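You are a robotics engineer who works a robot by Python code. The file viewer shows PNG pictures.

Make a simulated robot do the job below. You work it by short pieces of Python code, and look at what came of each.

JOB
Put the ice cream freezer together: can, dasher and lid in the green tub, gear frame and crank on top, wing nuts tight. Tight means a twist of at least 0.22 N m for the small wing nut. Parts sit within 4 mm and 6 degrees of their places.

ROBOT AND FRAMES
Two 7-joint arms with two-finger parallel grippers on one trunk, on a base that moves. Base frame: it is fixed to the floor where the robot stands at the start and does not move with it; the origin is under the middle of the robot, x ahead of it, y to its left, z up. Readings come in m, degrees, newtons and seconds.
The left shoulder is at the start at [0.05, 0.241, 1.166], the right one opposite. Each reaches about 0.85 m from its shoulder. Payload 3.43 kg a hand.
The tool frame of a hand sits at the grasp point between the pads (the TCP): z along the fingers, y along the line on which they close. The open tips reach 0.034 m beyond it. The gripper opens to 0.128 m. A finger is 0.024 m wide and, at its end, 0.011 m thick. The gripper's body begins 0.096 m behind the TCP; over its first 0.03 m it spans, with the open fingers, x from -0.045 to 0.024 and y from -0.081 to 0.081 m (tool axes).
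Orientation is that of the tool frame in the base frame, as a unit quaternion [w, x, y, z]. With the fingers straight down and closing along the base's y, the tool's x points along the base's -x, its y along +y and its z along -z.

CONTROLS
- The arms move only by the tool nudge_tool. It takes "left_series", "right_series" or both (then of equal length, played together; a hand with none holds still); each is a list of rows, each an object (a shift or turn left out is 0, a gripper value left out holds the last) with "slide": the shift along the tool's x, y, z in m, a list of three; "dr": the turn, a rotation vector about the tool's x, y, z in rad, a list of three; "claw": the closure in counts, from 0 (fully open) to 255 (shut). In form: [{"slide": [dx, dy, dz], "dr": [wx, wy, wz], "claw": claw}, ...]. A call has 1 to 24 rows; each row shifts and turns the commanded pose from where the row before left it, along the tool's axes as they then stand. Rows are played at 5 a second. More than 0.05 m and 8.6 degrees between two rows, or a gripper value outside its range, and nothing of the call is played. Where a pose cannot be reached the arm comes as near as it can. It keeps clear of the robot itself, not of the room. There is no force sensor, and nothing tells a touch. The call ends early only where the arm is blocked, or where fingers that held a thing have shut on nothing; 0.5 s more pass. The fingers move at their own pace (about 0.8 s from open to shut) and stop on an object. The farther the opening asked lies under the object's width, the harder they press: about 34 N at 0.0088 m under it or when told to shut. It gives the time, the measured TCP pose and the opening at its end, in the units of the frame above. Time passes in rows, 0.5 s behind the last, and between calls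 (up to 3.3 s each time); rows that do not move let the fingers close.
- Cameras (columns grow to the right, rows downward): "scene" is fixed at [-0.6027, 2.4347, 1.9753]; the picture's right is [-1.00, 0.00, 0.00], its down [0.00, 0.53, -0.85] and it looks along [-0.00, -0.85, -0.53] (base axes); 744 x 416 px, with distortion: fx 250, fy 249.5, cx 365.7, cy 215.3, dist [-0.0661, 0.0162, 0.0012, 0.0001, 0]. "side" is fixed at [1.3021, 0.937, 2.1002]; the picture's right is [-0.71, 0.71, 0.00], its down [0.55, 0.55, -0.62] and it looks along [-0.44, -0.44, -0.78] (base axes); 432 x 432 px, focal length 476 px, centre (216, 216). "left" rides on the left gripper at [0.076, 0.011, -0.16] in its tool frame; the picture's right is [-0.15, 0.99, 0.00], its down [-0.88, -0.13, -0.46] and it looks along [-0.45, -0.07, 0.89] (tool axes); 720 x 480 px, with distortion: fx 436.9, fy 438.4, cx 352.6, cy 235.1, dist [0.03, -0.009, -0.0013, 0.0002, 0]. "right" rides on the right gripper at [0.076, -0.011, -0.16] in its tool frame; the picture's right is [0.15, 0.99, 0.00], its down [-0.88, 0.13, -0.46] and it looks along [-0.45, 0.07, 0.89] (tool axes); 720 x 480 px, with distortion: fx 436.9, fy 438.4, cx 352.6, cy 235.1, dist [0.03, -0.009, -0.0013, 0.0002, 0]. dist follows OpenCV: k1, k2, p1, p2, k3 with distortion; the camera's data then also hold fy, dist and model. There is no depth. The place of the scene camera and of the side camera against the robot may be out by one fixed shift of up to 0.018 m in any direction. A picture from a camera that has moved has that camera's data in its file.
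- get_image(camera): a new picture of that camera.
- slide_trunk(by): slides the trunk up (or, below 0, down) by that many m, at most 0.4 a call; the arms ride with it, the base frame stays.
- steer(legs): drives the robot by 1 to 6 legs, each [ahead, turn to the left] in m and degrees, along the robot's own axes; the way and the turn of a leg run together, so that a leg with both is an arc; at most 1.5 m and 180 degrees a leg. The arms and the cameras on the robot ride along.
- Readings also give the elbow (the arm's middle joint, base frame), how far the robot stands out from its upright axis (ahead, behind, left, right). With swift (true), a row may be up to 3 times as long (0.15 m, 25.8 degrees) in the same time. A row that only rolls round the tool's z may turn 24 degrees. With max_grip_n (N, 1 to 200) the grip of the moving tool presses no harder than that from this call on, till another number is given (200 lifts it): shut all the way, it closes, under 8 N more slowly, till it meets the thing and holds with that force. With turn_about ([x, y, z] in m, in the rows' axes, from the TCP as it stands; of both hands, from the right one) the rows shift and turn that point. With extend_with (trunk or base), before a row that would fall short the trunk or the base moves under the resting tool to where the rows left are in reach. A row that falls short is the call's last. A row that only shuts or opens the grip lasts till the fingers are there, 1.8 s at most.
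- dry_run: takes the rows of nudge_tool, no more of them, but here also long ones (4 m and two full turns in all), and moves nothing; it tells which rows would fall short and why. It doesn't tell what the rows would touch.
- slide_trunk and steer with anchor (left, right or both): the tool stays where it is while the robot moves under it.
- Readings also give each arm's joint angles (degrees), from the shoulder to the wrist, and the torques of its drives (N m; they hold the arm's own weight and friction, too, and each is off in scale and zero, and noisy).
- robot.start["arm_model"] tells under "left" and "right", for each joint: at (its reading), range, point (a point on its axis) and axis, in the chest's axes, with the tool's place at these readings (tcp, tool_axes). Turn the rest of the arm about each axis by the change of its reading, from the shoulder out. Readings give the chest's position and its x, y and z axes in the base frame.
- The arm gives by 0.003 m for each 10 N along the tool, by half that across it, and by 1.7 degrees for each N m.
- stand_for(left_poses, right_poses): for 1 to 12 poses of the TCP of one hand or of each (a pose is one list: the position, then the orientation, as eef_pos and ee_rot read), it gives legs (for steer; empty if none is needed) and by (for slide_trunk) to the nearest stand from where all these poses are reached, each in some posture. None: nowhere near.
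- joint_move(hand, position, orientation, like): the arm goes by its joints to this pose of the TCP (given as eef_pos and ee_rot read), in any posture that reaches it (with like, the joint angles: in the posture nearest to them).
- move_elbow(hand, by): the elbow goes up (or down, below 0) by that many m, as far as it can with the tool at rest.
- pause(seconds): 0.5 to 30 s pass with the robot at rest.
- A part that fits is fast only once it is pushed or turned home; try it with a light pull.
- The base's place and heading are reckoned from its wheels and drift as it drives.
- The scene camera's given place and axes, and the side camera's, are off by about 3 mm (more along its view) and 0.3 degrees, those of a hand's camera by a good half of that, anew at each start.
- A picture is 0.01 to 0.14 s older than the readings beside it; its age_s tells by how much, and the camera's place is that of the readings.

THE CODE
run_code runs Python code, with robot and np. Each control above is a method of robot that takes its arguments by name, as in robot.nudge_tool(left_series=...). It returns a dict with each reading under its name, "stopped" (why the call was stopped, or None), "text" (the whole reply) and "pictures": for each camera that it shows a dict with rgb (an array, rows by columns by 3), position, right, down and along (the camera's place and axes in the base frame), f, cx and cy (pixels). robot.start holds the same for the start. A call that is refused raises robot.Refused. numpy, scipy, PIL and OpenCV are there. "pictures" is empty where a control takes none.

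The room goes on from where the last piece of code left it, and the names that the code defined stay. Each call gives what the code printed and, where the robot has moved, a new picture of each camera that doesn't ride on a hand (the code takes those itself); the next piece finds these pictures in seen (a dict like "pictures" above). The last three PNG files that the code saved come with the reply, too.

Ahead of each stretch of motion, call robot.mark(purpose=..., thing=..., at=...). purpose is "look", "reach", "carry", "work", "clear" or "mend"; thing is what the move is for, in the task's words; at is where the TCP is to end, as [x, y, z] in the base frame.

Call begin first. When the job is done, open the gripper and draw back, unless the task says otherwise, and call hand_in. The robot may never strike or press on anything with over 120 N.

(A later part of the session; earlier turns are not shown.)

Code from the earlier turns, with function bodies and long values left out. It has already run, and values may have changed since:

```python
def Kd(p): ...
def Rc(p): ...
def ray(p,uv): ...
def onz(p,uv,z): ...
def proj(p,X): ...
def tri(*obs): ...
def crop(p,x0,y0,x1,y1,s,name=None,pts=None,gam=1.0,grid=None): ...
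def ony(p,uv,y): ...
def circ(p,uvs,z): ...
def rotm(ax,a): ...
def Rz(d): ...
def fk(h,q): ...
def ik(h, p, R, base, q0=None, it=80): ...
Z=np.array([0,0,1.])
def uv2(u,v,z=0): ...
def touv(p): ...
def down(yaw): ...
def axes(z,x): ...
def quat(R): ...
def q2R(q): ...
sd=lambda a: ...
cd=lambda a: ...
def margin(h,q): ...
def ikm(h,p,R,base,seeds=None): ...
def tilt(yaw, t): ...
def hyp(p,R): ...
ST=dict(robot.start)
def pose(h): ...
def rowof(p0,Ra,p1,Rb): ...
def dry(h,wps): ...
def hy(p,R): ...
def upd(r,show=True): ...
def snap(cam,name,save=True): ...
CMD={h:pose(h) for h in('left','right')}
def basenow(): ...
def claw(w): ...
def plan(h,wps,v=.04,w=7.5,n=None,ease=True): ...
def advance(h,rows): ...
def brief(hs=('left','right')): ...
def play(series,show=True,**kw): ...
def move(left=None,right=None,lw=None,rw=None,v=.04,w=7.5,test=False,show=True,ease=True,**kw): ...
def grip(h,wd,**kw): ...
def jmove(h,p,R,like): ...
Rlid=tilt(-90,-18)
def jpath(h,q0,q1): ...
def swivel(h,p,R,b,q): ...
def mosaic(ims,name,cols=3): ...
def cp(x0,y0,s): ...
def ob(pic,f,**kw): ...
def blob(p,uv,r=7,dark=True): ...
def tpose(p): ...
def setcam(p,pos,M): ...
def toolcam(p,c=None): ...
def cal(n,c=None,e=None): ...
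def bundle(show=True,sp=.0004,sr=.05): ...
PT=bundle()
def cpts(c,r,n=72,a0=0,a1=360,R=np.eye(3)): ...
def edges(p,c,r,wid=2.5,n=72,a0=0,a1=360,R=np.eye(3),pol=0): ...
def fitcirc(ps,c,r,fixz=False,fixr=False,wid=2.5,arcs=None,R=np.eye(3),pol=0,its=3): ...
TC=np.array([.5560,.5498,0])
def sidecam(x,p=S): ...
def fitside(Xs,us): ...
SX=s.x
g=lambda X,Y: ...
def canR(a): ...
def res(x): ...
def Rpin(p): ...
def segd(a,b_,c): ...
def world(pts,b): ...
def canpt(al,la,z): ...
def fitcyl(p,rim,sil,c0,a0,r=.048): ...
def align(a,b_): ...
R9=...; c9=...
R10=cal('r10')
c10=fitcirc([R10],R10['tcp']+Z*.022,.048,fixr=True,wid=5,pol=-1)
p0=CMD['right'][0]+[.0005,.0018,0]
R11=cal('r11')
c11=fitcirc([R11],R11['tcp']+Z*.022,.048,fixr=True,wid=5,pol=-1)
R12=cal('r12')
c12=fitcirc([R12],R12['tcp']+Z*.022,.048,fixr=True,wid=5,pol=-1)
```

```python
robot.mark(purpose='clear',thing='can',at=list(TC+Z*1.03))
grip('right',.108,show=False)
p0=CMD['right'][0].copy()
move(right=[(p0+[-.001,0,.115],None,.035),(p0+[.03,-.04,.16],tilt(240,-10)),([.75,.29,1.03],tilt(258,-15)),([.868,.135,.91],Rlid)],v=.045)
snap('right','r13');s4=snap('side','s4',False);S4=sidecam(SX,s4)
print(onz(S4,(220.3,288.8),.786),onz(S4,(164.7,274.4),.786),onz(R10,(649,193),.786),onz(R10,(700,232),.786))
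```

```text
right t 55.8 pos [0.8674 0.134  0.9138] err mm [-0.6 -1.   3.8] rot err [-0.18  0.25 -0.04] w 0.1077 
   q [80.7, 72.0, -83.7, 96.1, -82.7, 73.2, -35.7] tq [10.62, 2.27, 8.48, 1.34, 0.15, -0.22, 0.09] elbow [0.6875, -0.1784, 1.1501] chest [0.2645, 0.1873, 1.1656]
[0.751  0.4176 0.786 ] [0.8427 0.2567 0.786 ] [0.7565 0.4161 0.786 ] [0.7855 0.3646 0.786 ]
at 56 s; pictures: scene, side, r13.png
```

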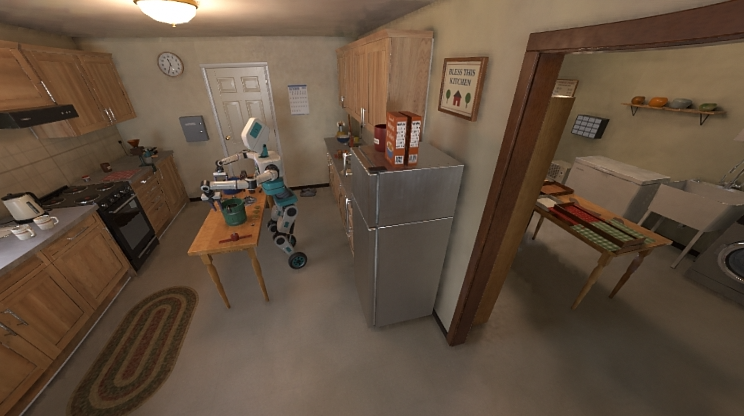

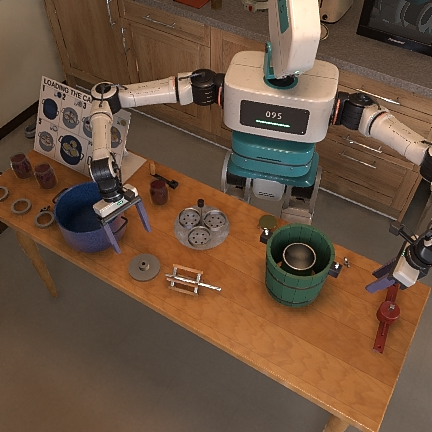

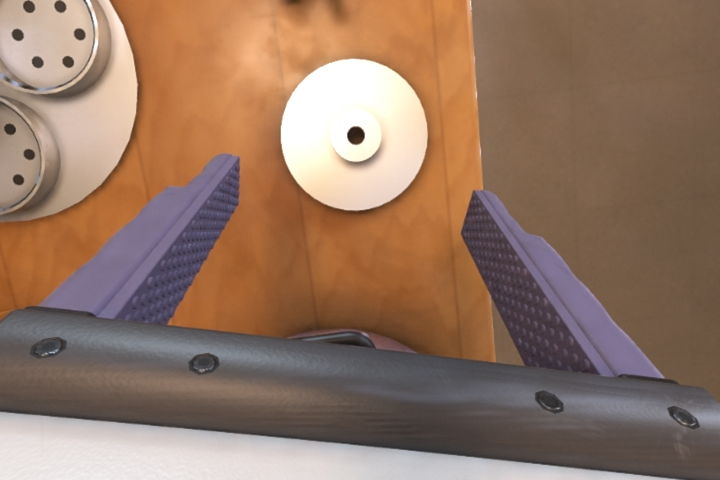

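```python
def boxpts(x,y,z,d=.006):
    g=[np.linspace(a,b_,max(2,int(abs(b_-a)/d)+1)) for a,b_ in(x,y,z)]
    X=np.array(np.meshgrid(*g,indexing='ij'));m=np.ones(X.shape[1:],bool);m[1:-1,1:-1,1:-1]=False
    return X[:,m].T
def handpts(h,w):
    sg=1 if h=='left' else -1
    return {'finger':np.concatenate([boxpts((-.012,.012),(s*w/2,s*(w/2+t)),z,.004) for s in(1,-1) for t,z in((.011,(0,.034)),(.017,(-.096,0)))]),
    'body':np.r_[boxpts((-.024,.024),(-.066,.066),(-.16,-.096)),boxpts((-.045,0),(-.018,.018),(-.135,-.096)),boxpts((-.03,.015),(-w/2-.017,w/2+.017),(-.115,-.096))],
    'cam':boxpts((.06,.1),(sg*.011-.018,sg*.011+.018),(-.19,-.15)),
    'wrist':np.concatenate([cpts([0,0,z],.04 if z>-.2 else .05,24) for z in np.arange(-.275,-.16,.01)])}
def dcyl(X,c,r0,r1,z0,z1):
    r=np.linalg.norm(X[:,:2]-np.array(c)[:2],axis=1);a=np.maximum(r0-r,r-r1) if r0 else r-r1;b_=np.maximum(z0-X[:,2],X[:,2]-z1)
    return np.hypot(np.maximum(a,0),np.maximum(b_,0))+np.minimum(np.maximum(a,b_),0)
OBST={'tub':(TC,.085,.1,.755,.945),'earR':(PT['sR'],0,.021,.911,.945),'earL':(PT['sL'],0,.021,.911,.945),'sR':(PT['sR'],0,.004,.94,.965),'sL':(PT['sL'],0,.004,.94,.965),'can':(TC,.045,.048,.776,.914),
'knob':([.613,.181],0,.014,.755,.91),'rack':([.612,.18],0,.095,.755,.785),'table':([.6,.3],0,1,.7,.755),'pot':([.885,-.075],0,.125,.755,.89),'lid':([.866,.1785],0,.052,.755,.774),'hub':([.866,.1785],0,.017,.755,.792)}
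def clear(h,wps,w,held=None,v=.04,wr=7.5,skip=(),top=4):
    rows=plan(h,wps,v,wr);sv=CMD[h];parts=handpts(h,w);out={}
    if held is not None:parts['held']=held
    o='left' if h=='right' else 'right';from scipy.spatial import cKDTree
    T=cKDTree(np.concatenate(list(handpts(o,ST[o+'_gripper_width']).values()))@CMD[o][1].T+CMD[o][0])
    for i,r in enumerate(rows):
        half={k:np.array(r[k])/2 for k in('slide','dr')};a=CMD[h]
        for rr in(half,r):
            CMD[h]=a;advance(h,[rr]);p,R=CMD[h]
            for n,X in parts.items():
                W=X@R.T+p
                ds={k:dcyl(W,*ob_).min() for k,ob_ in OBST.items() if k not in skip};ds['other']=T.query(W[::3])[0].min()
                for k,d in ds.items():
                    if d<out.get((n,k),(9,))[0]:out[(n,k)]=(round(float(d),4),i)
    CMD[h]=sv;print(len(rows),'rows',sorted(out.items(),key=lambda a:a[1])[:top])
dtop=np.array([.754,.417,.787]);dh=119.6;da=np.array([cd(dh),sd(dh),0])
TP=28;Rd=tilt(dh,-TP);Gd=dtop-da*.026;pd=Gd-Rd[:,2]*.017
wp=[([.69,.62,1.03],tilt(112,-24)),([.752,.44,.95],Rd),(pd+Z*.05,Rd)]
clear('left',wp+[(pd,Rd)],.04)
b=basenow();q=np.array(ST['left_joint angles'])
def gw(G,R): return (np.array(G)-R[:,2]*.017,R)
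seq=[gw(Gd+Z*.07,Rd),gw([.75,.41,.97],tilt(140,-15)),gw([.70,.45,1.06],tilt(185,0)),gw([.64,.49,1.11],tilt(235,15)),gw([.58,.53,1.14],tilt(280,40)),gw(TC+Z*1.125,tilt(315,90-TP)),gw(TC+Z*.94,tilt(315,90-TP))]
for p,R in wp+[(pd,Rd)]+seq:
    q,e=ik('left',p,R,b,q);print(np.round(q),round(e,4))
print(dry('left',wp+[(pd,Rd)]+seq))
```

```text
16 rows [(('finger', 'table'), (0.0114, 15)), (('wrist', 'tub'), (0.0319, 15)), (('body', 'tub'), (0.0409, 15)), (('finger', 'tub'), (0.0497, 7))]
[ 99.  26. -91.  54. -62.  89. -71.] 0.0
[ 91.  14. -93.  67. -69.  67. -44.] 0.0
[ 80.   7. -94.  61. -77.  59. -44.] 0.0
[ 74.   5. -93.  56. -80.  57. -48.] 0.0
[ 80.   8. -90.  63. -80.  63. -42.] 0.0
[ 97.   6. -92.  70. -80.  77.  -9.] 0.0
[112.   3. -97.  63. -68.  95.  32.] 0.0
[ 117.   12. -101.   60.  -50.  103.   73.] 0.0
[115.  43. -98.  81. -35.  89. 110.] 0.0
[108.  75. -96. 113. -37.  53. 129.] 0.0
[ 80.  74. -99. 111. -35.  37. 100.] 0.0
every row is in reach
at 56 s; pictures: scene, side
```

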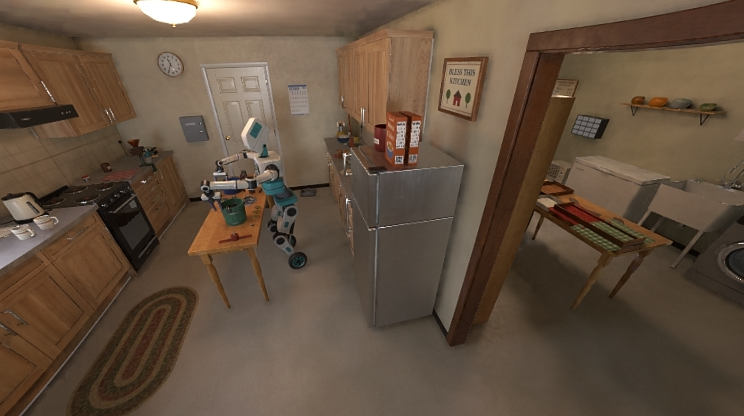

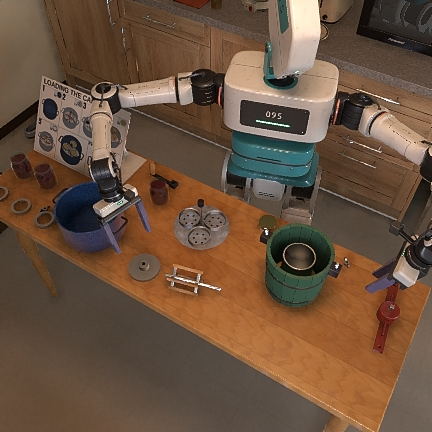

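```python
robot.mark(purpose='reach',thing='dasher',at=list(pd))
move(left=wp)
snap('left','l8');L8=cal('l8');print(L8['tcp']-CMD['left'][0])
crop(L8,240,0,470,240,5,'a.png',gam=.8,pts=proj(L8,[dtop-da*t for t in np.arange(0,.19,.01)]))
```

```text
left t 59.3 pos [0.7622 0.4023 0.8541] err mm [-0.7  1.   2.1] rot err [ 0.32 -0.04  0.08] w 0.04 
   q [82.7, 7.0, -98.5, 61.8, -72.7, 56.9, -44.4] tq [15.81, -0.11, 6.39, 0.3, 0.2, -0.51, 0.01] elbow [0.4281, 0.5961, 1.1229] chest [0.2646, 0.1874, 1.1653]
[-0.0023  0.0003 -0.0007]
at 59 s; pictures: scene, side, l8.png, a.png
```

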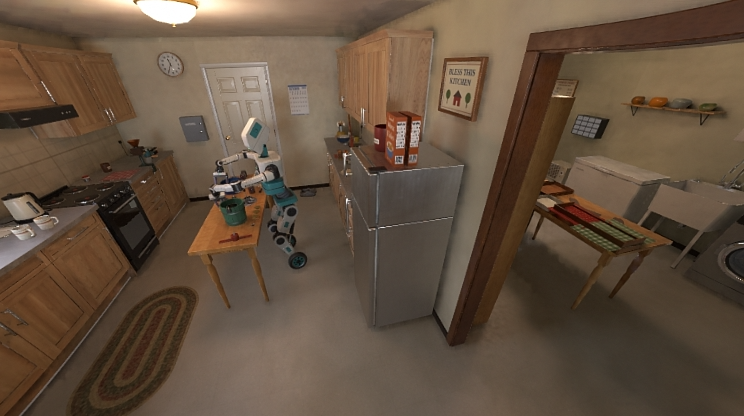

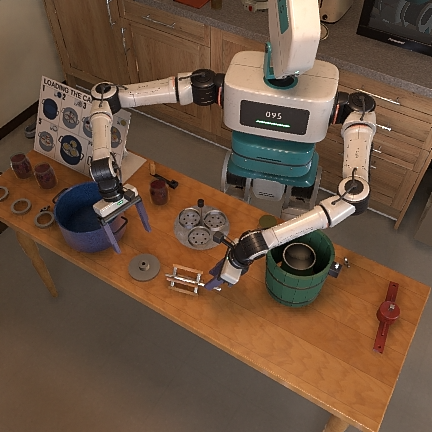

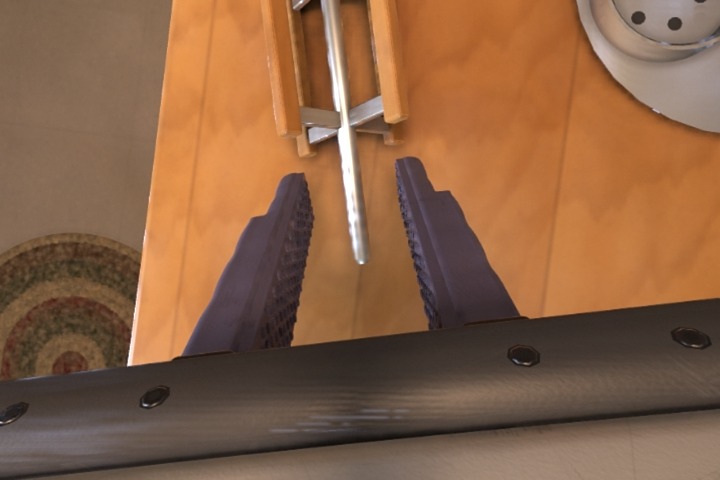

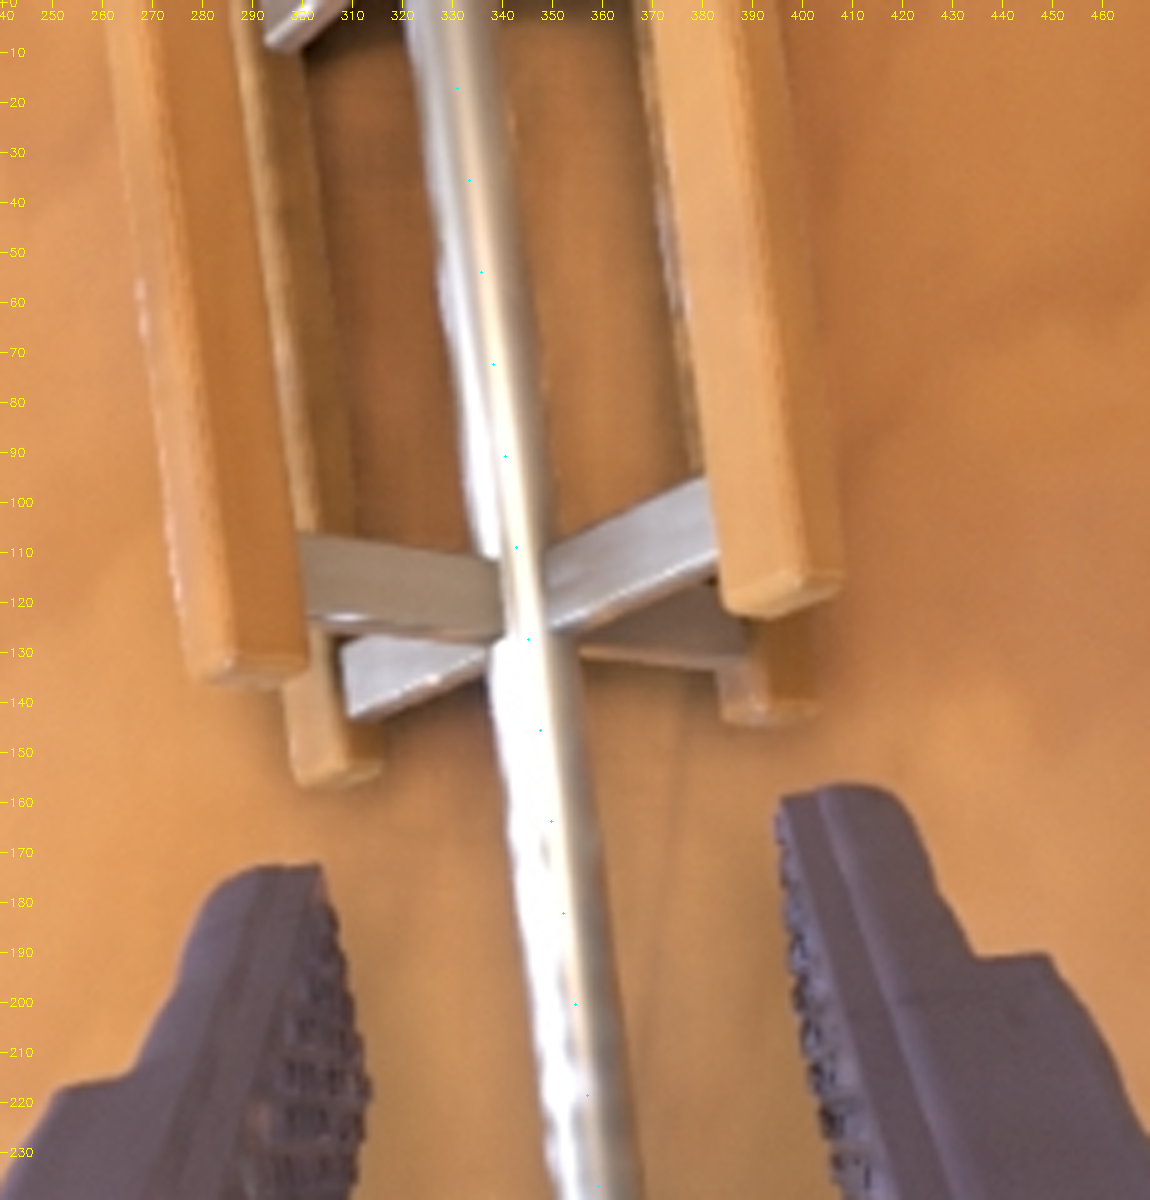

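```python
print(tri((L8,(362.3,263.5)),(R10,(648,192.5))),tri((L8,(362.3,263.5)),(S4,(220.6,288.9))))
a_,b_=onz(L8,(362.3,263.5),.787),onz(L8,(329.5,0),.787);print(a_,b_,np.degrees(np.arctan2(*(a_-b_)[[1,0]])))
dtop=a_;Gd=dtop-da*.029;pd=Gd-Rd[:,2]*.015
move(left=[(pd+[.001,0,.0005],Rd)],v=.02,lw=.03)
play({'left':[{'claw':255},{}]})
snap('left','l9',False);L9=cal('l9');print(L9['tcp']-CMD['left'][0])
robot.mark(purpose='carry',thing='dasher',at=list(TC+Z*.948))
move(left=[(pd+Z*.07+[-.005,.003,0],Rd)],v=.025)
snap('left','l10');L10=cal('l10')
mosaic([crop(L9,260,0,450,300,3,gam=.8),crop(L10,260,0,450,300,3,gam=.8)],'a.png',2)
```

```text
(array([0.7519, 0.4206, 0.7933]), [array([-0.2,  0.1]), array([-0.1,  0.1])]) (array([0.7521, 0.4206, 0.7905]), [array([-0.3, -0.6]), array([ 0.1, -0. ])])
[0.7519 0.421  0.787 ] [0.8225 0.2957 0.787 ] 119.38224803880642
left t 60.5 pos [0.7631 0.4019 0.8032] err mm [-0.7 -0.   2.5] rot err [ 0.32 -0.04  0.08] w 0.0303 
   q [77.2, 4.6, -99.4, 56.0, -73.8, 53.9, -48.8] tq [15.77, -1.37, 6.22, 0.33, 0.39, -0.29, -0.07] elbow [0.4317, 0.5829, 1.0936] chest [0.2646, 0.1874, 1.1653]
left t 61.4 pos [0.7631 0.4018 0.8031] err mm [-0.7 -0.1  2.4] rot err [ 0.32 -0.04  0.08] w 0.009 
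   q [77.2, 4.6, -99.4, 56.0, -73.8, 53.9, -48.8] tq [16.17, -0.8, 6.22, 0.24, 0.34, -0.43, -0.02] elbow [0.4317, 0.5829, 1.0936] chest [0.2646, 0.1874, 1.1653]
[-0.0003 -0.0008  0.0003]
left t 62.6 pos [0.76   0.4052 0.8687] err mm [ 2.2  0.3 -1.5] rot err [0.35 0.24 0.08] w 0.009 
   q [84.8, 8.0, -98.9, 63.1, -71.1, 57.8, -44.0] tq [16.44, -0.04, 7.66, -0.37, 0.57, -0.56, -0.12] elbow [0.4263, 0.601, 1.1327] chest [0.2647, 0.1874, 1.1647]
at 63 s; pictures: scene, side, l10.png, a.png
```

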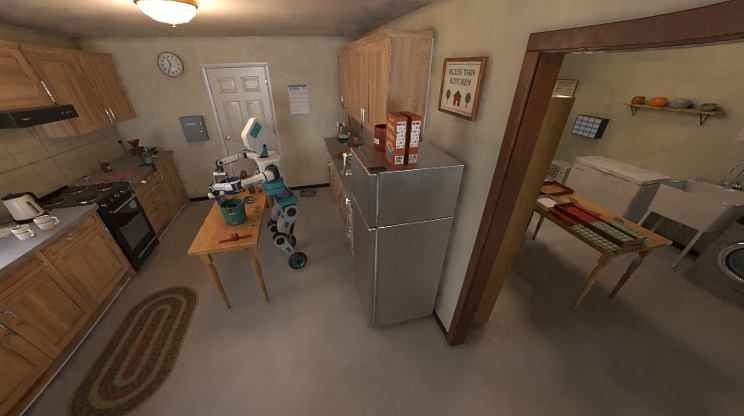

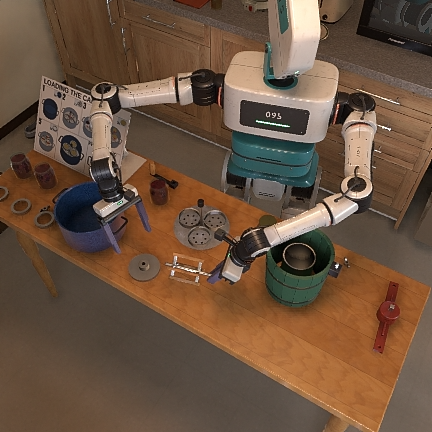

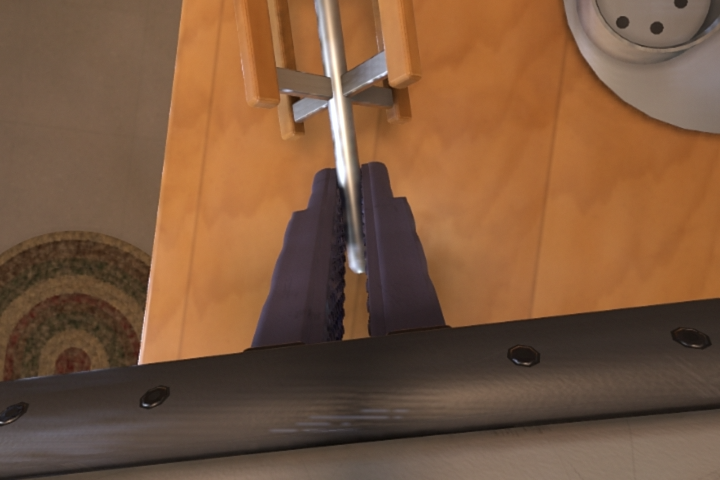

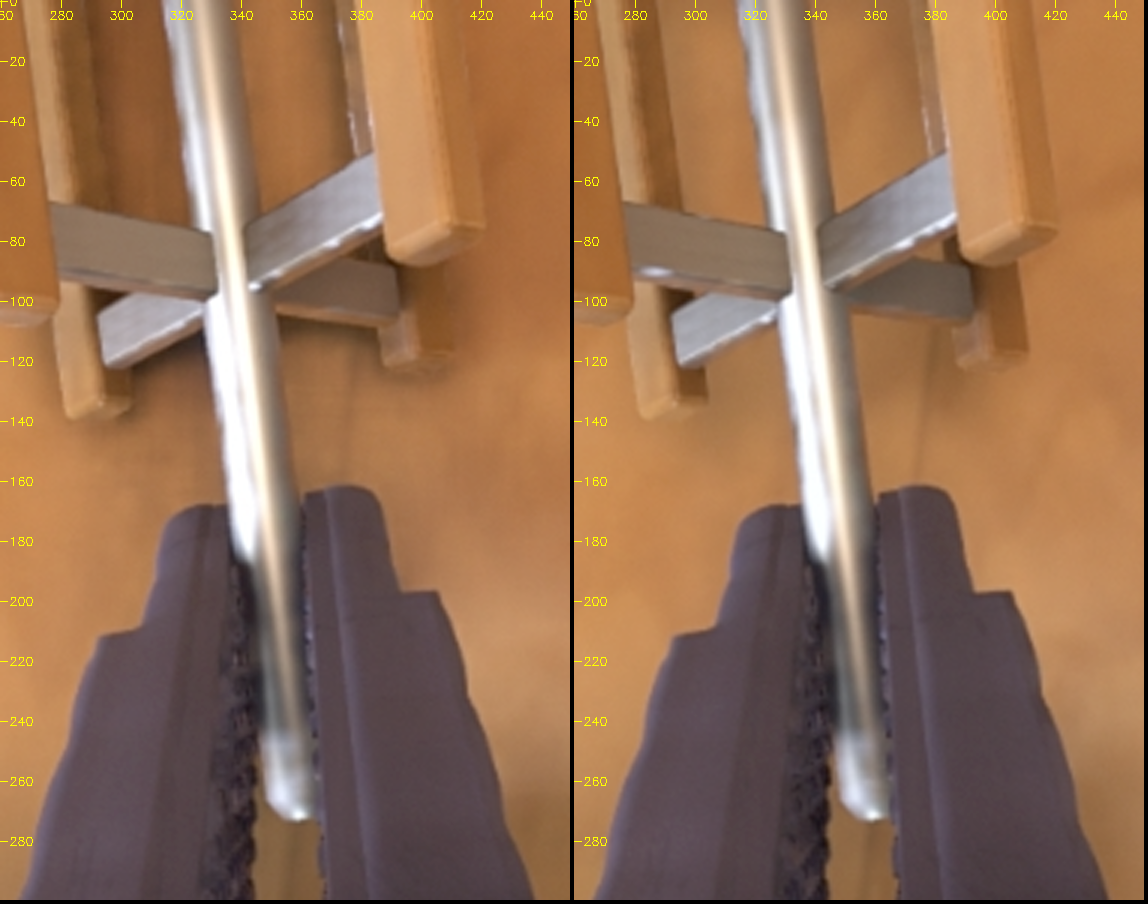

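```python
DL=.188
top9=onz(L9,(359.3,271),.788);low9=onz(L9,(327.5,0),.788)
dt_t=L9['R'].T@(top9-L9['tcp']);da_t=L9['R'].T@(top9-low9);da_t/=np.linalg.norm(da_t);print(dt_t,da_t)
Rh=axes(da_t,[0,1,0])
held=np.concatenate([cpts(dt_t-da_t*t,.042 if .068<t<.176 else .005,16,R=Rh) for t in np.arange(0,DL+.001,.004)])
Rv=tilt(315,90-TP);Rv=align(Rv@da_t,Z)@Rv
def dpos(ztip): return TC+Z*(ztip+DL)-Rv@dt_t
seq=[gw([.745,.42,.98],tilt(135,-17)),gw([.70,.45,1.06],tilt(185,0)),gw([.645,.49,1.115],tilt(235,15)),gw([.59,.53,1.145],tilt(280,40)),(dpos(.975),Rv),(dpos(.925),Rv,.025)]
clear('left',seq,.009,held,top=6)
clear('left',seq+[(dpos(.78),Rv)],.02,None,top=6)
```

```text
[-0.025  -0.0009  0.0016] [-0.8847 -0.0124 -0.466 ]
33 rows [(('held', 'can'), (0.0272, 32)), (('held', 'tub'), (0.043, 32)), (('held', 'earR'), (0.0494, 32)), (('held', 'earL'), (0.0498, 32)), (('body', 'tub'), (0.0594, 0)), (('body', 'earR'), (0.0629, 0))]
37 rows [(('body', 'sL'), (0.0095, 36)), (('finger', 'tub'), (0.0202, 36)), (('finger', 'can'), (0.0217, 36)), (('body', 'earL'), (0.0243, 36)), (('finger', 'earL'), (0.0253, 36)), (('finger', 'sL'), (0.0267, 36))]
at 63 s; pictures: none, as the robot has not moved
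```

```python
Rv=tilt(326,90-TP);Rv=align(Rv@da_t,Z)@Rv
seq=[gw([.745,.42,.98],tilt(140,-15)),gw([.70,.45,1.06],tilt(187,0)),gw([.645,.49,1.115],tilt(238,16)),gw([.59,.53,1.145],tilt(285,42)),(dpos(.975),Rv),(dpos(.925),Rv,.025)]
clear('left',seq+[(dpos(.78),Rv)],.025,None,top=4)
t=dry('left',seq+[(dpos(.78),Rv)]);print(t)
if 'every' in t:
    move(left=seq,w=8.3)
    snap('left','l11');L11=cal('l11');print(L11['tcp']-CMD['left'][0],L11['tcp']+L11['R']@dt_t,L11['R']@da_t)
    s5=snap('side','s5',False);S5=sidecam(SX,s5);c5=snap('scene','c5',False)
    ax=[L11['tcp']+L11['R']@(dt_t-da_t*t) for t in np.linspace(0,DL,10)]
    crop(S5,260,170,360,290,9,'a.png',pts=proj(S5,np.r_[ax,cpts(TC+Z*.914,.048)]))
```

```text
37 rows [(('finger', 'can'), (0.0195, 36)), (('finger', 'tub'), (0.0196, 36)), (('body', 'sL'), (0.0214, 36)), (('body', 'earL'), (0.0247, 36))]
every row is in reach
left t 69.5 pos [0.546  0.5572 1.0904] err mm [ 0.5 -0.4 -1.2] rot err [0.07 0.22 0.04] w 0.009 
   q [123.2, 79.6, -118.9, 123.3, -45.7, 36.4, 137.3] tq [8.69, -4.82, 7.61, -1.42, 0.45, -0.99, 0.0] elbow [0.0746, 0.7094, 1.1953] chest [0.2641, 0.1869, 1.1649]
[-0.0003 -0.0004 -0.0028] [0.5557 0.5494 1.1101] [ 0.0029 -0.0014  1.    ]
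at 70 s; pictures: scene, side, l11.png, a.png
```

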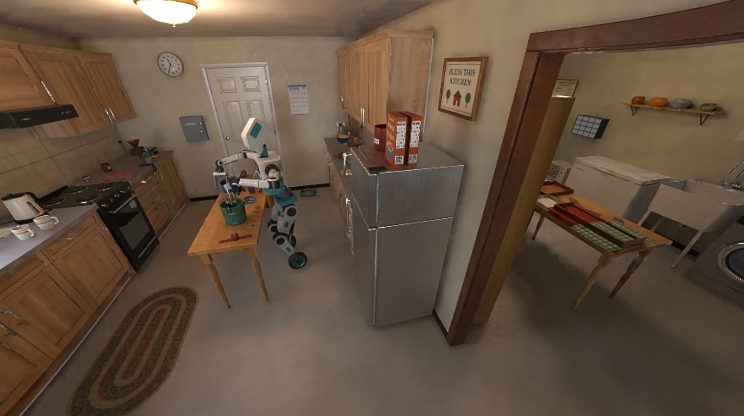

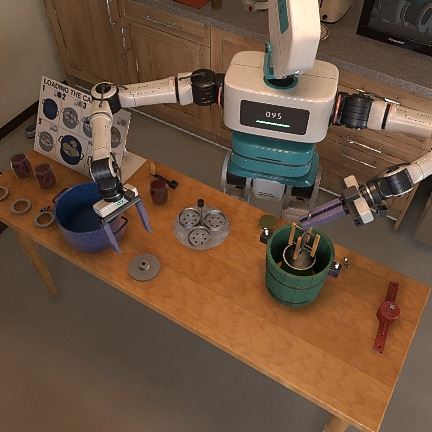

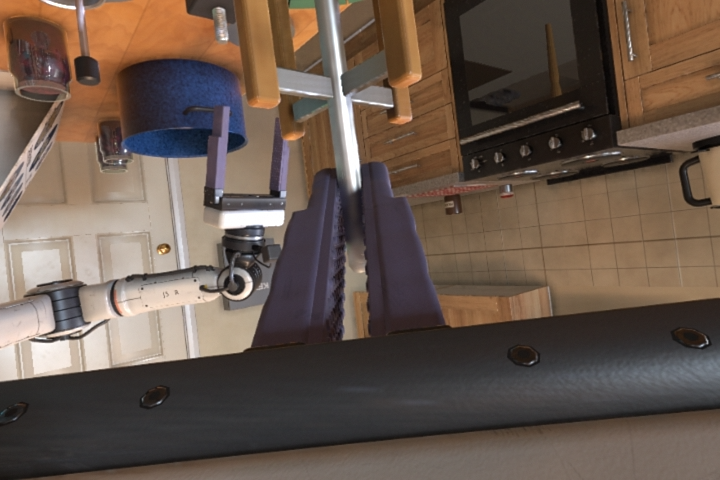

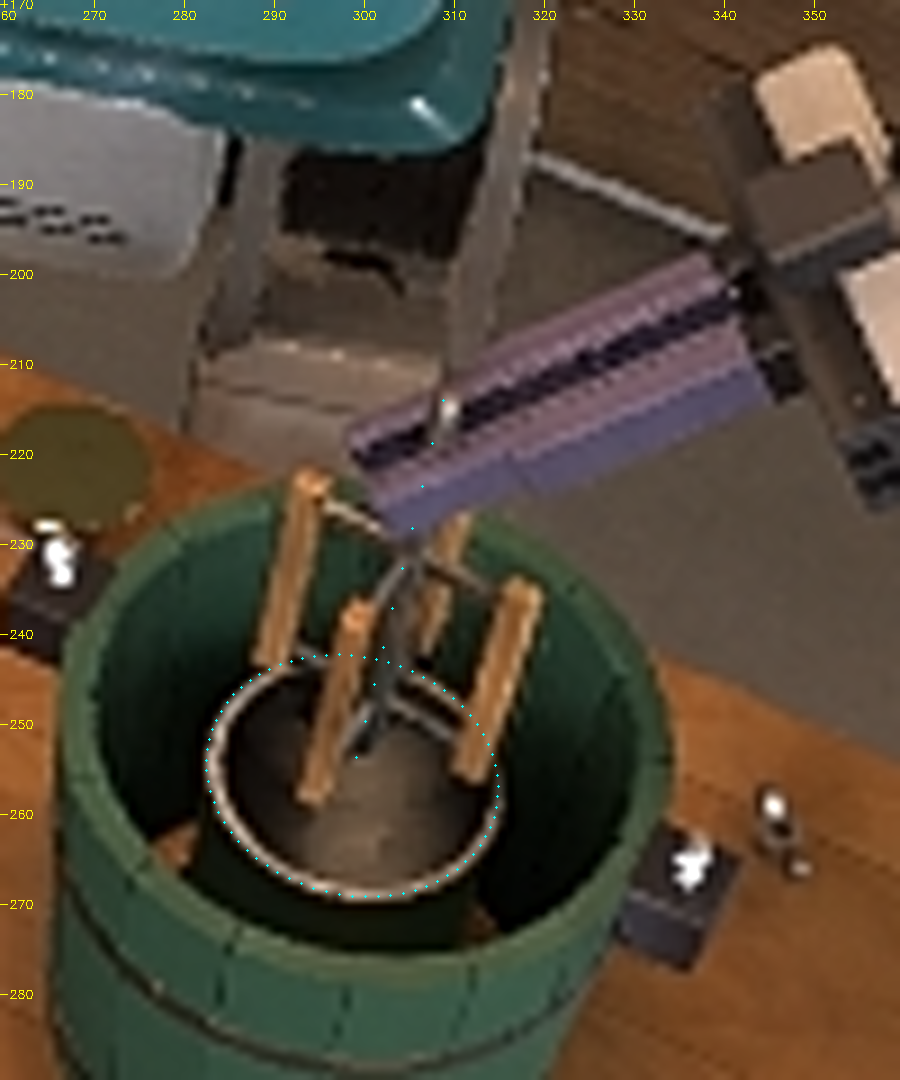

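```python
print(proj(L11,PT['sR']))
crop(L11,180,0,260,60,8,'b.png',pts=proj(L11,cpts(PT['sR'],.004,12)))
corr=np.array([.0013,-.0008,0])
move(left=[(dpos(.905)+corr,Rv),(dpos(.865)+corr,Rv)],v=.012)
snap('left','l12',False);L12=cal('l12');print(L12['tcp']-CMD['left'][0],L12['tcp']+L12['R']@dt_t,L12['R']@da_t)
s5=snap('side','s6',False);S5=sidecam(SX,s5)
ax=[L12['tcp']+L12['R']@(dt_t-da_t*t) for t in np.linspace(0,DL,10)]
crop(S5,260,190,360,290,9,'a.png',pts=proj(S5,np.r_[ax,cpts(TC+Z*.914,.048)]))
mosaic([crop(L10,230,0,450,300,3,gam=.8),crop(L12,170,0,450,300,3,gam=.8,pts=proj(L12,cpts(PT['sR'],.004,12)))],'c.png',2)
```

```text
[224.5719  43.9653]
left t 71.3 pos [0.5474 0.5567 1.031 ] err mm [ 0.6 -0.1 -0.6] rot err [0.02 0.07 0.03] w 0.009 
   q [116.6, 78.9, -124.2, 123.4, -43.6, 28.8, 126.5] tq [8.78, -3.52, 7.2, -0.12, 0.44, -0.81, 0.02] elbow [0.0793, 0.7125, 1.1911] chest [0.2642, 0.1869, 1.1654]
[ 0.0001  0.0006 -0.0028] [0.5574 0.5495 1.0502] [ 0.0034 -0.0031  1.    ]
at 71 s; pictures: scene, side, b.png, a.png, c.png
```

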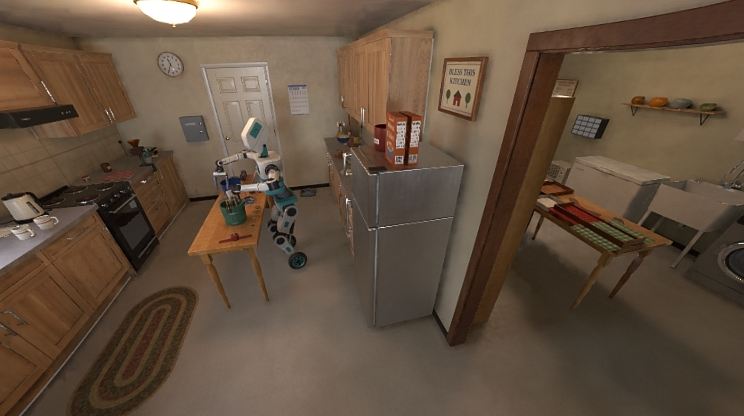

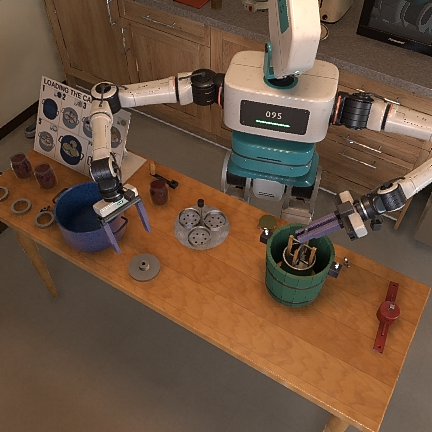

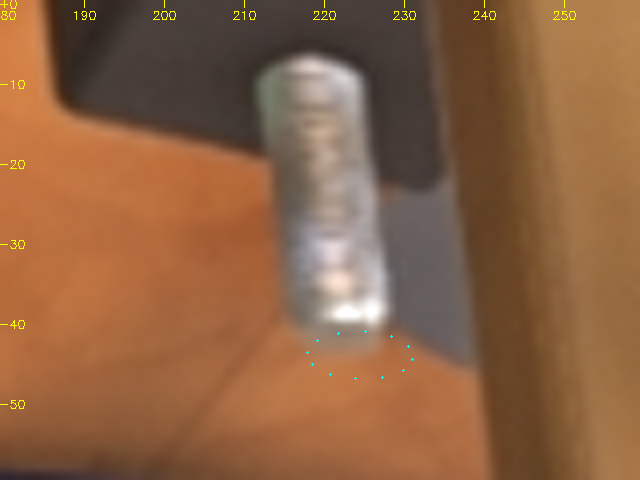

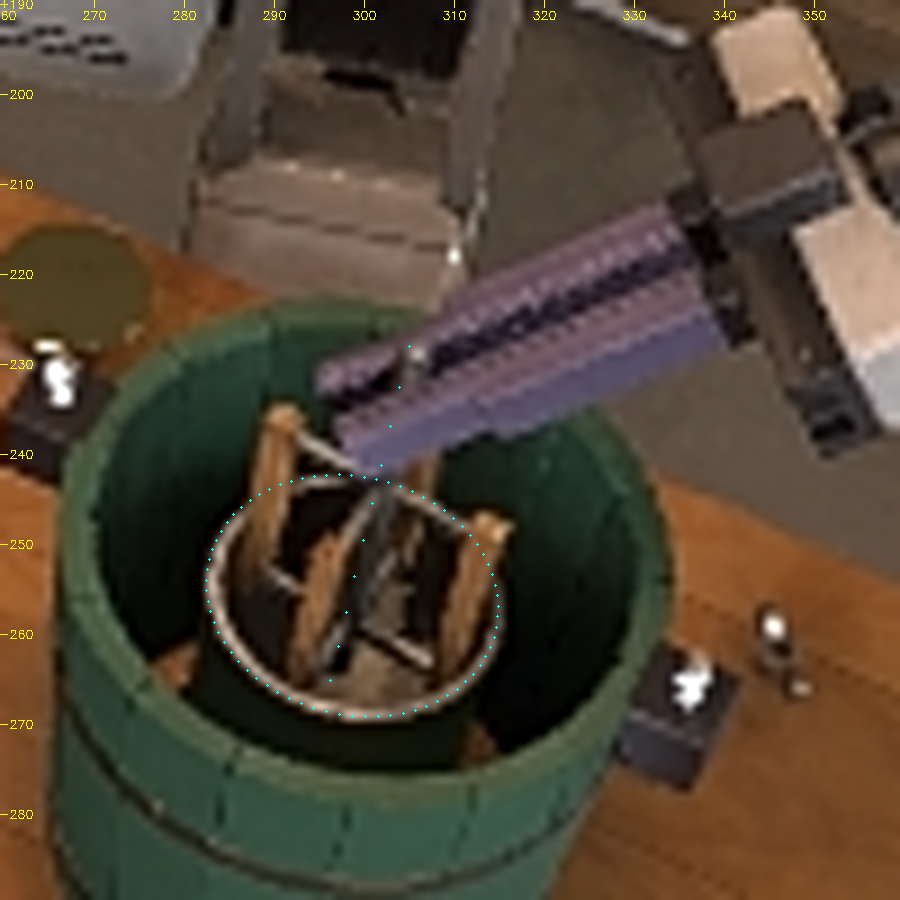

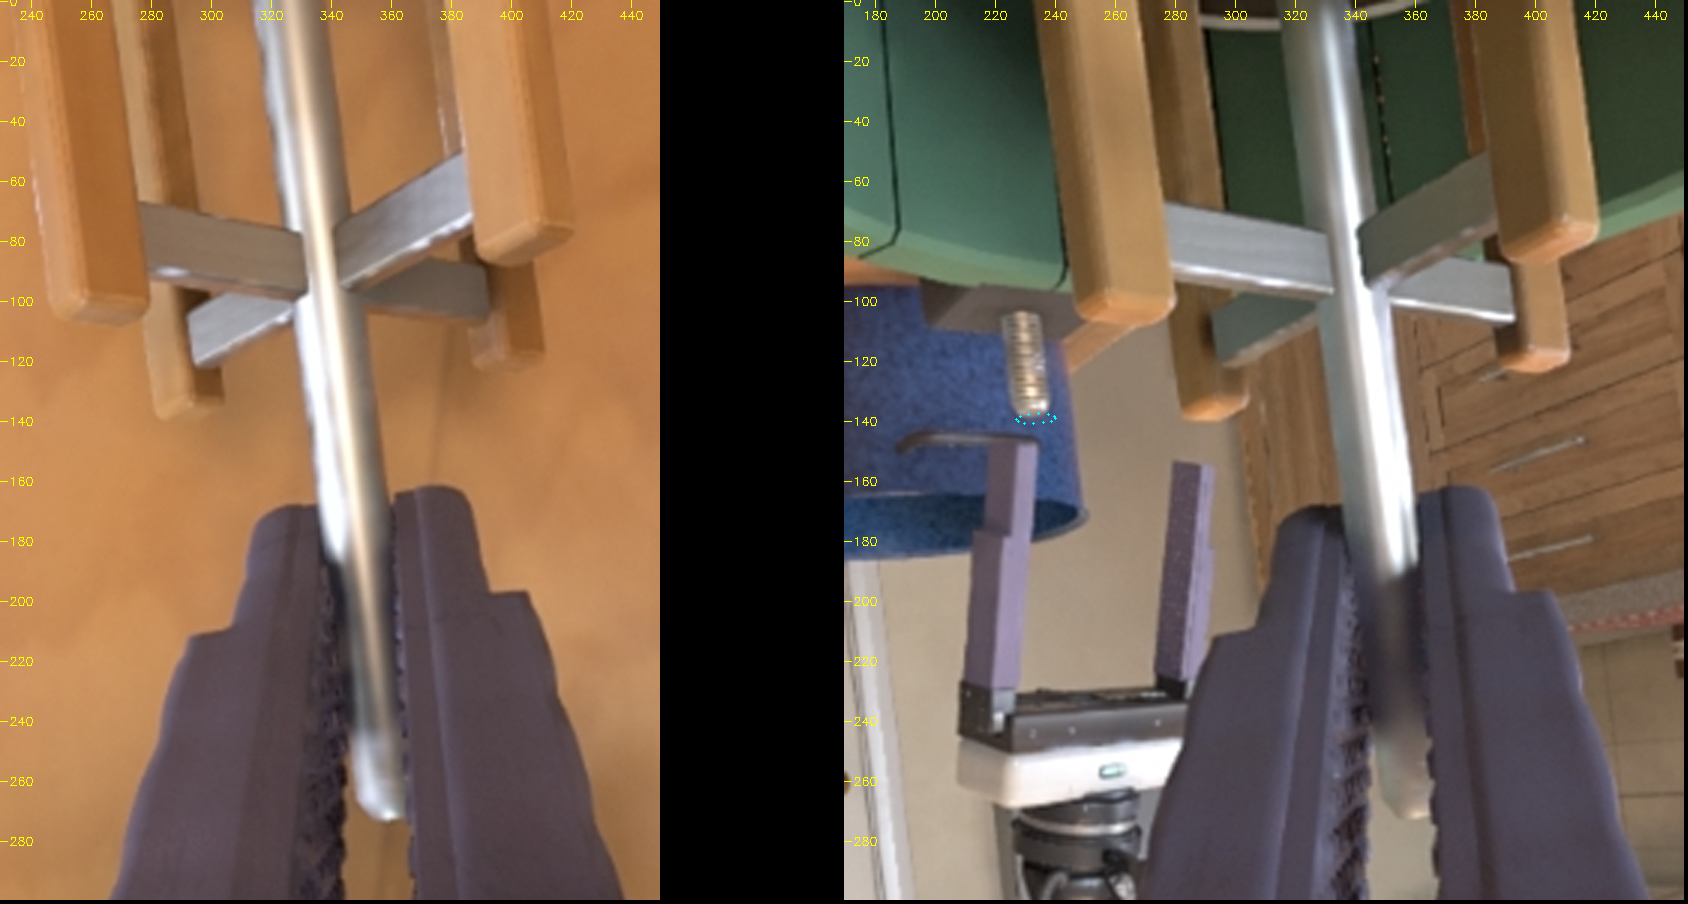

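```python
corr=np.array([.0008,-.0018,0])
move(left=[(dpos(.80)+corr,Rv),(dpos(.781)+corr,Rv,.007)],v=.02)
snap('left','l13',False);L13=cal('l13');print(L13['tcp']-CMD['left'][0],L13['tcp']+L13['R']@dt_t,L13['R']@da_t)
s5=snap('side','s7',False);S5=sidecam(SX,s5)
ax=[L13['tcp']+L13['R']@(dt_t-da_t*t) for t in np.linspace(0,DL,10)]
crop(S5,260,200,360,300,9,'a.png',pts=proj(S5,np.r_[ax,cpts(TC+Z*.914,.048)]))
mosaic([crop(L10,230,0,450,300,3,gam=.8),crop(L13,170,0,490,300,3,gam=.7,pts=proj(L13,cpts(PT['sR'],.004,12)))],'c.png',2)
```

```text
left t 72.9 pos [0.5475 0.5571 0.9476] err mm [1.2 1.3 0. ] rot err [ 0.47 -0.01  0.19] w 0.009 
   q [98.3, 76.0, -121.4, 119.9, -34.3, 20.2, 105.6] tq [7.94, -0.8, 6.98, 1.79, 0.57, -0.08, 0.06] elbow [0.101, 0.7194, 1.1696] chest [0.2641, 0.1869, 1.1654]
[ 0.0014  0.0014 -0.0032] [0.5582 0.5493 0.9657] [ 0.0004 -0.0061  1.    ]
at 73 s; pictures: scene, side, a.png, c.png
```

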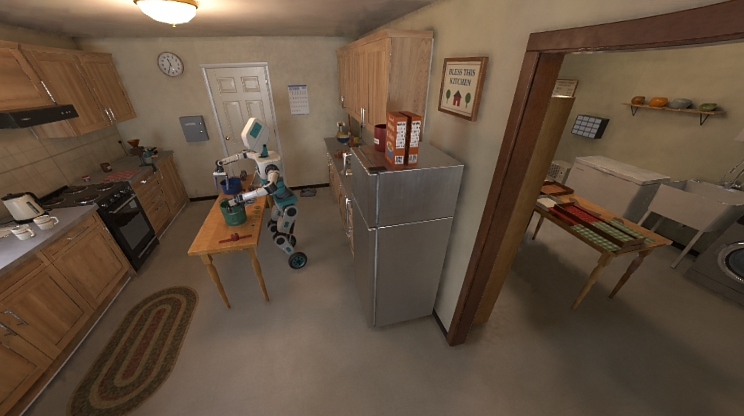

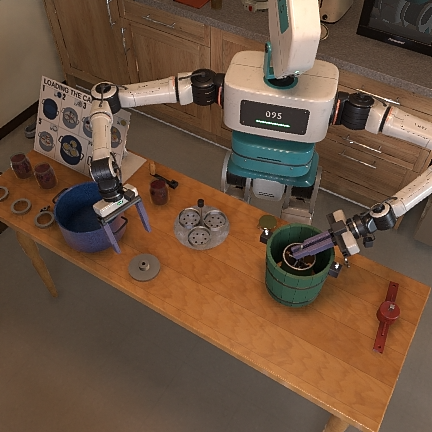

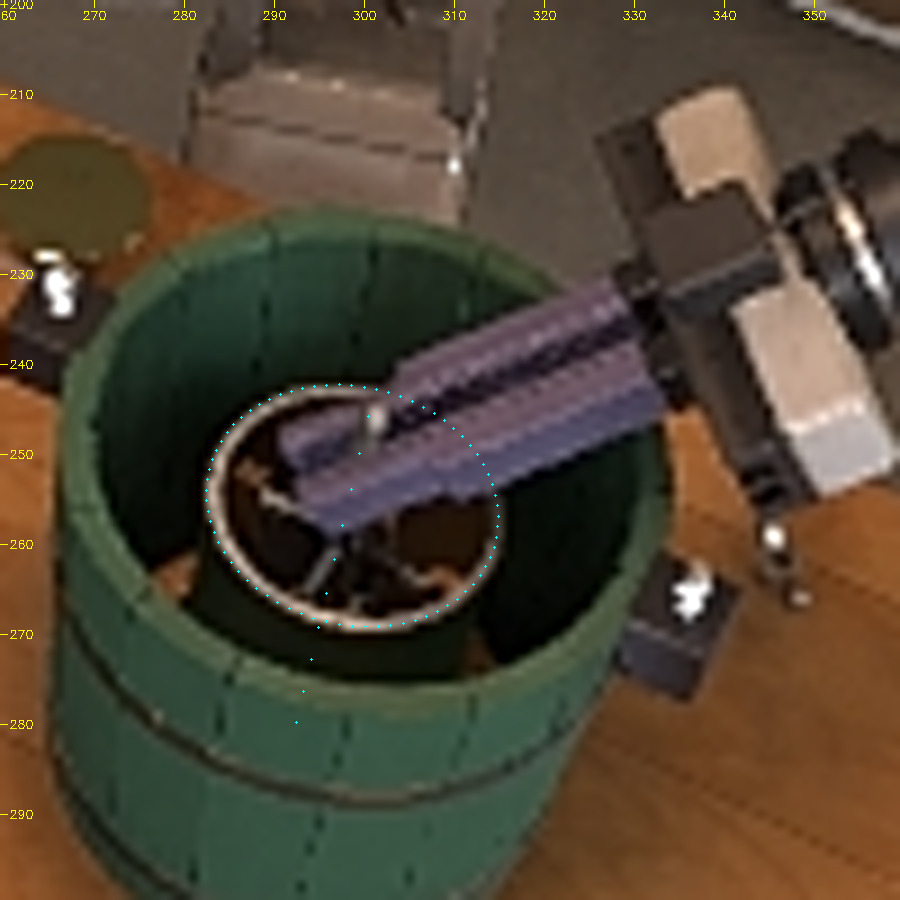

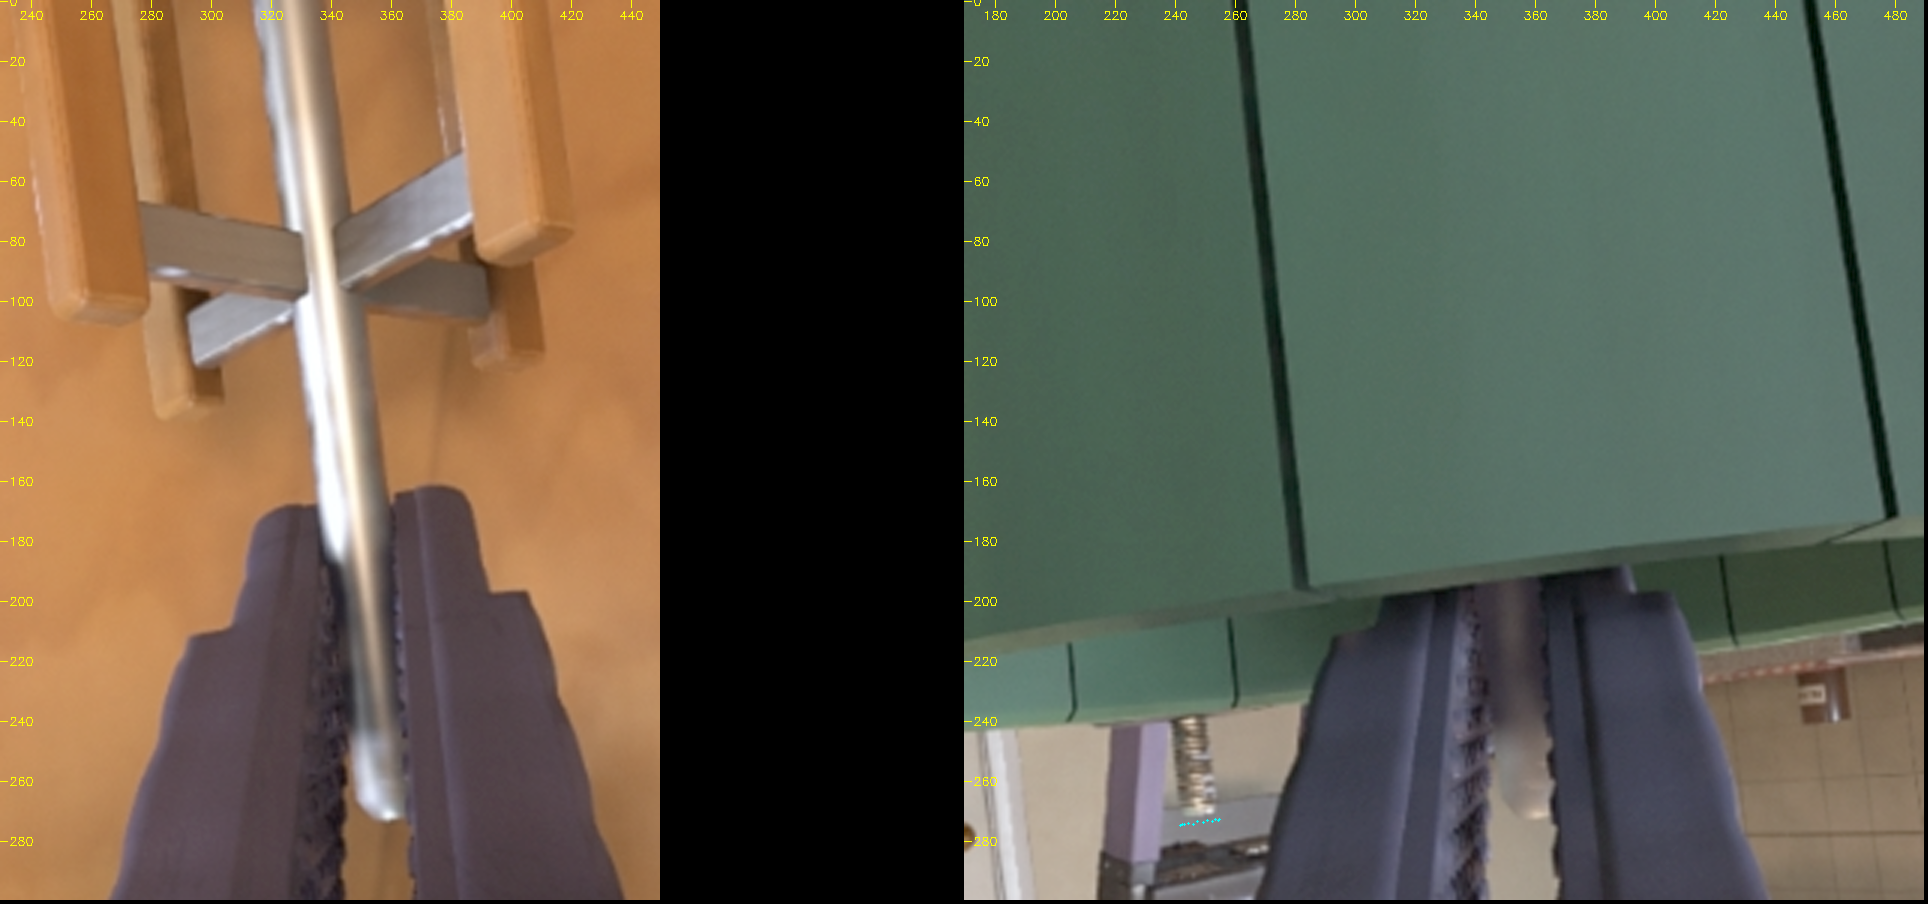

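```python
robot.mark(purpose='clear',thing='dasher',at=[.51,.615,1.03])
grip('left',.03,show=False)
p0=CMD['left'][0].copy()
wp=[(p0+Z*.04-Rv[:,2]*.02,tilt(324,56)),([.51,.615,1.03],tilt(305,18))]
clear('left',wp,.085)
move(left=wp,lw=.085,w=8.3)
snap('left','l14');L14=cal('l14')
s8=snap('side','s8',False);S8=sidecam(SX,s8)
crop(S8,260,210,345,290,10,'a.png',pts=proj(S8,np.r_[[TC+Z*.9675],cpts(TC+Z*.914,.048)]))
crop(L14,180,60,560,340,4,'b.png',gam=.7,pts=proj(L14,np.r_[[TC+Z*.9675],cpts(TC+Z*.914,.048),list(PT.values())]))
```

```text
8 rows [(('finger', 'can'), (0.0186, 0)), (('finger', 'sL'), (0.0195, 0)), (('finger', 'tub'), (0.0199, 0)), (('finger', 'earL'), (0.0259, 0))]
left t 76.2 pos [0.5112 0.6136 1.0297] err mm [ 1.2 -1.4 -0.3] rot err [ 0.25  0.09 -0.19] w 0.0849 
   q [126.5, 57.7, -119.7, 106.3, -58.8, 74.3, 134.0] tq [10.74, -4.0, 6.91, -2.15, 0.12, -0.15, -0.06] elbow [0.1727, 0.7115, 1.2654] chest [0.2647, 0.1877, 1.164]
at 76 s; pictures: scene, side, l14.png, a.png, b.png
```

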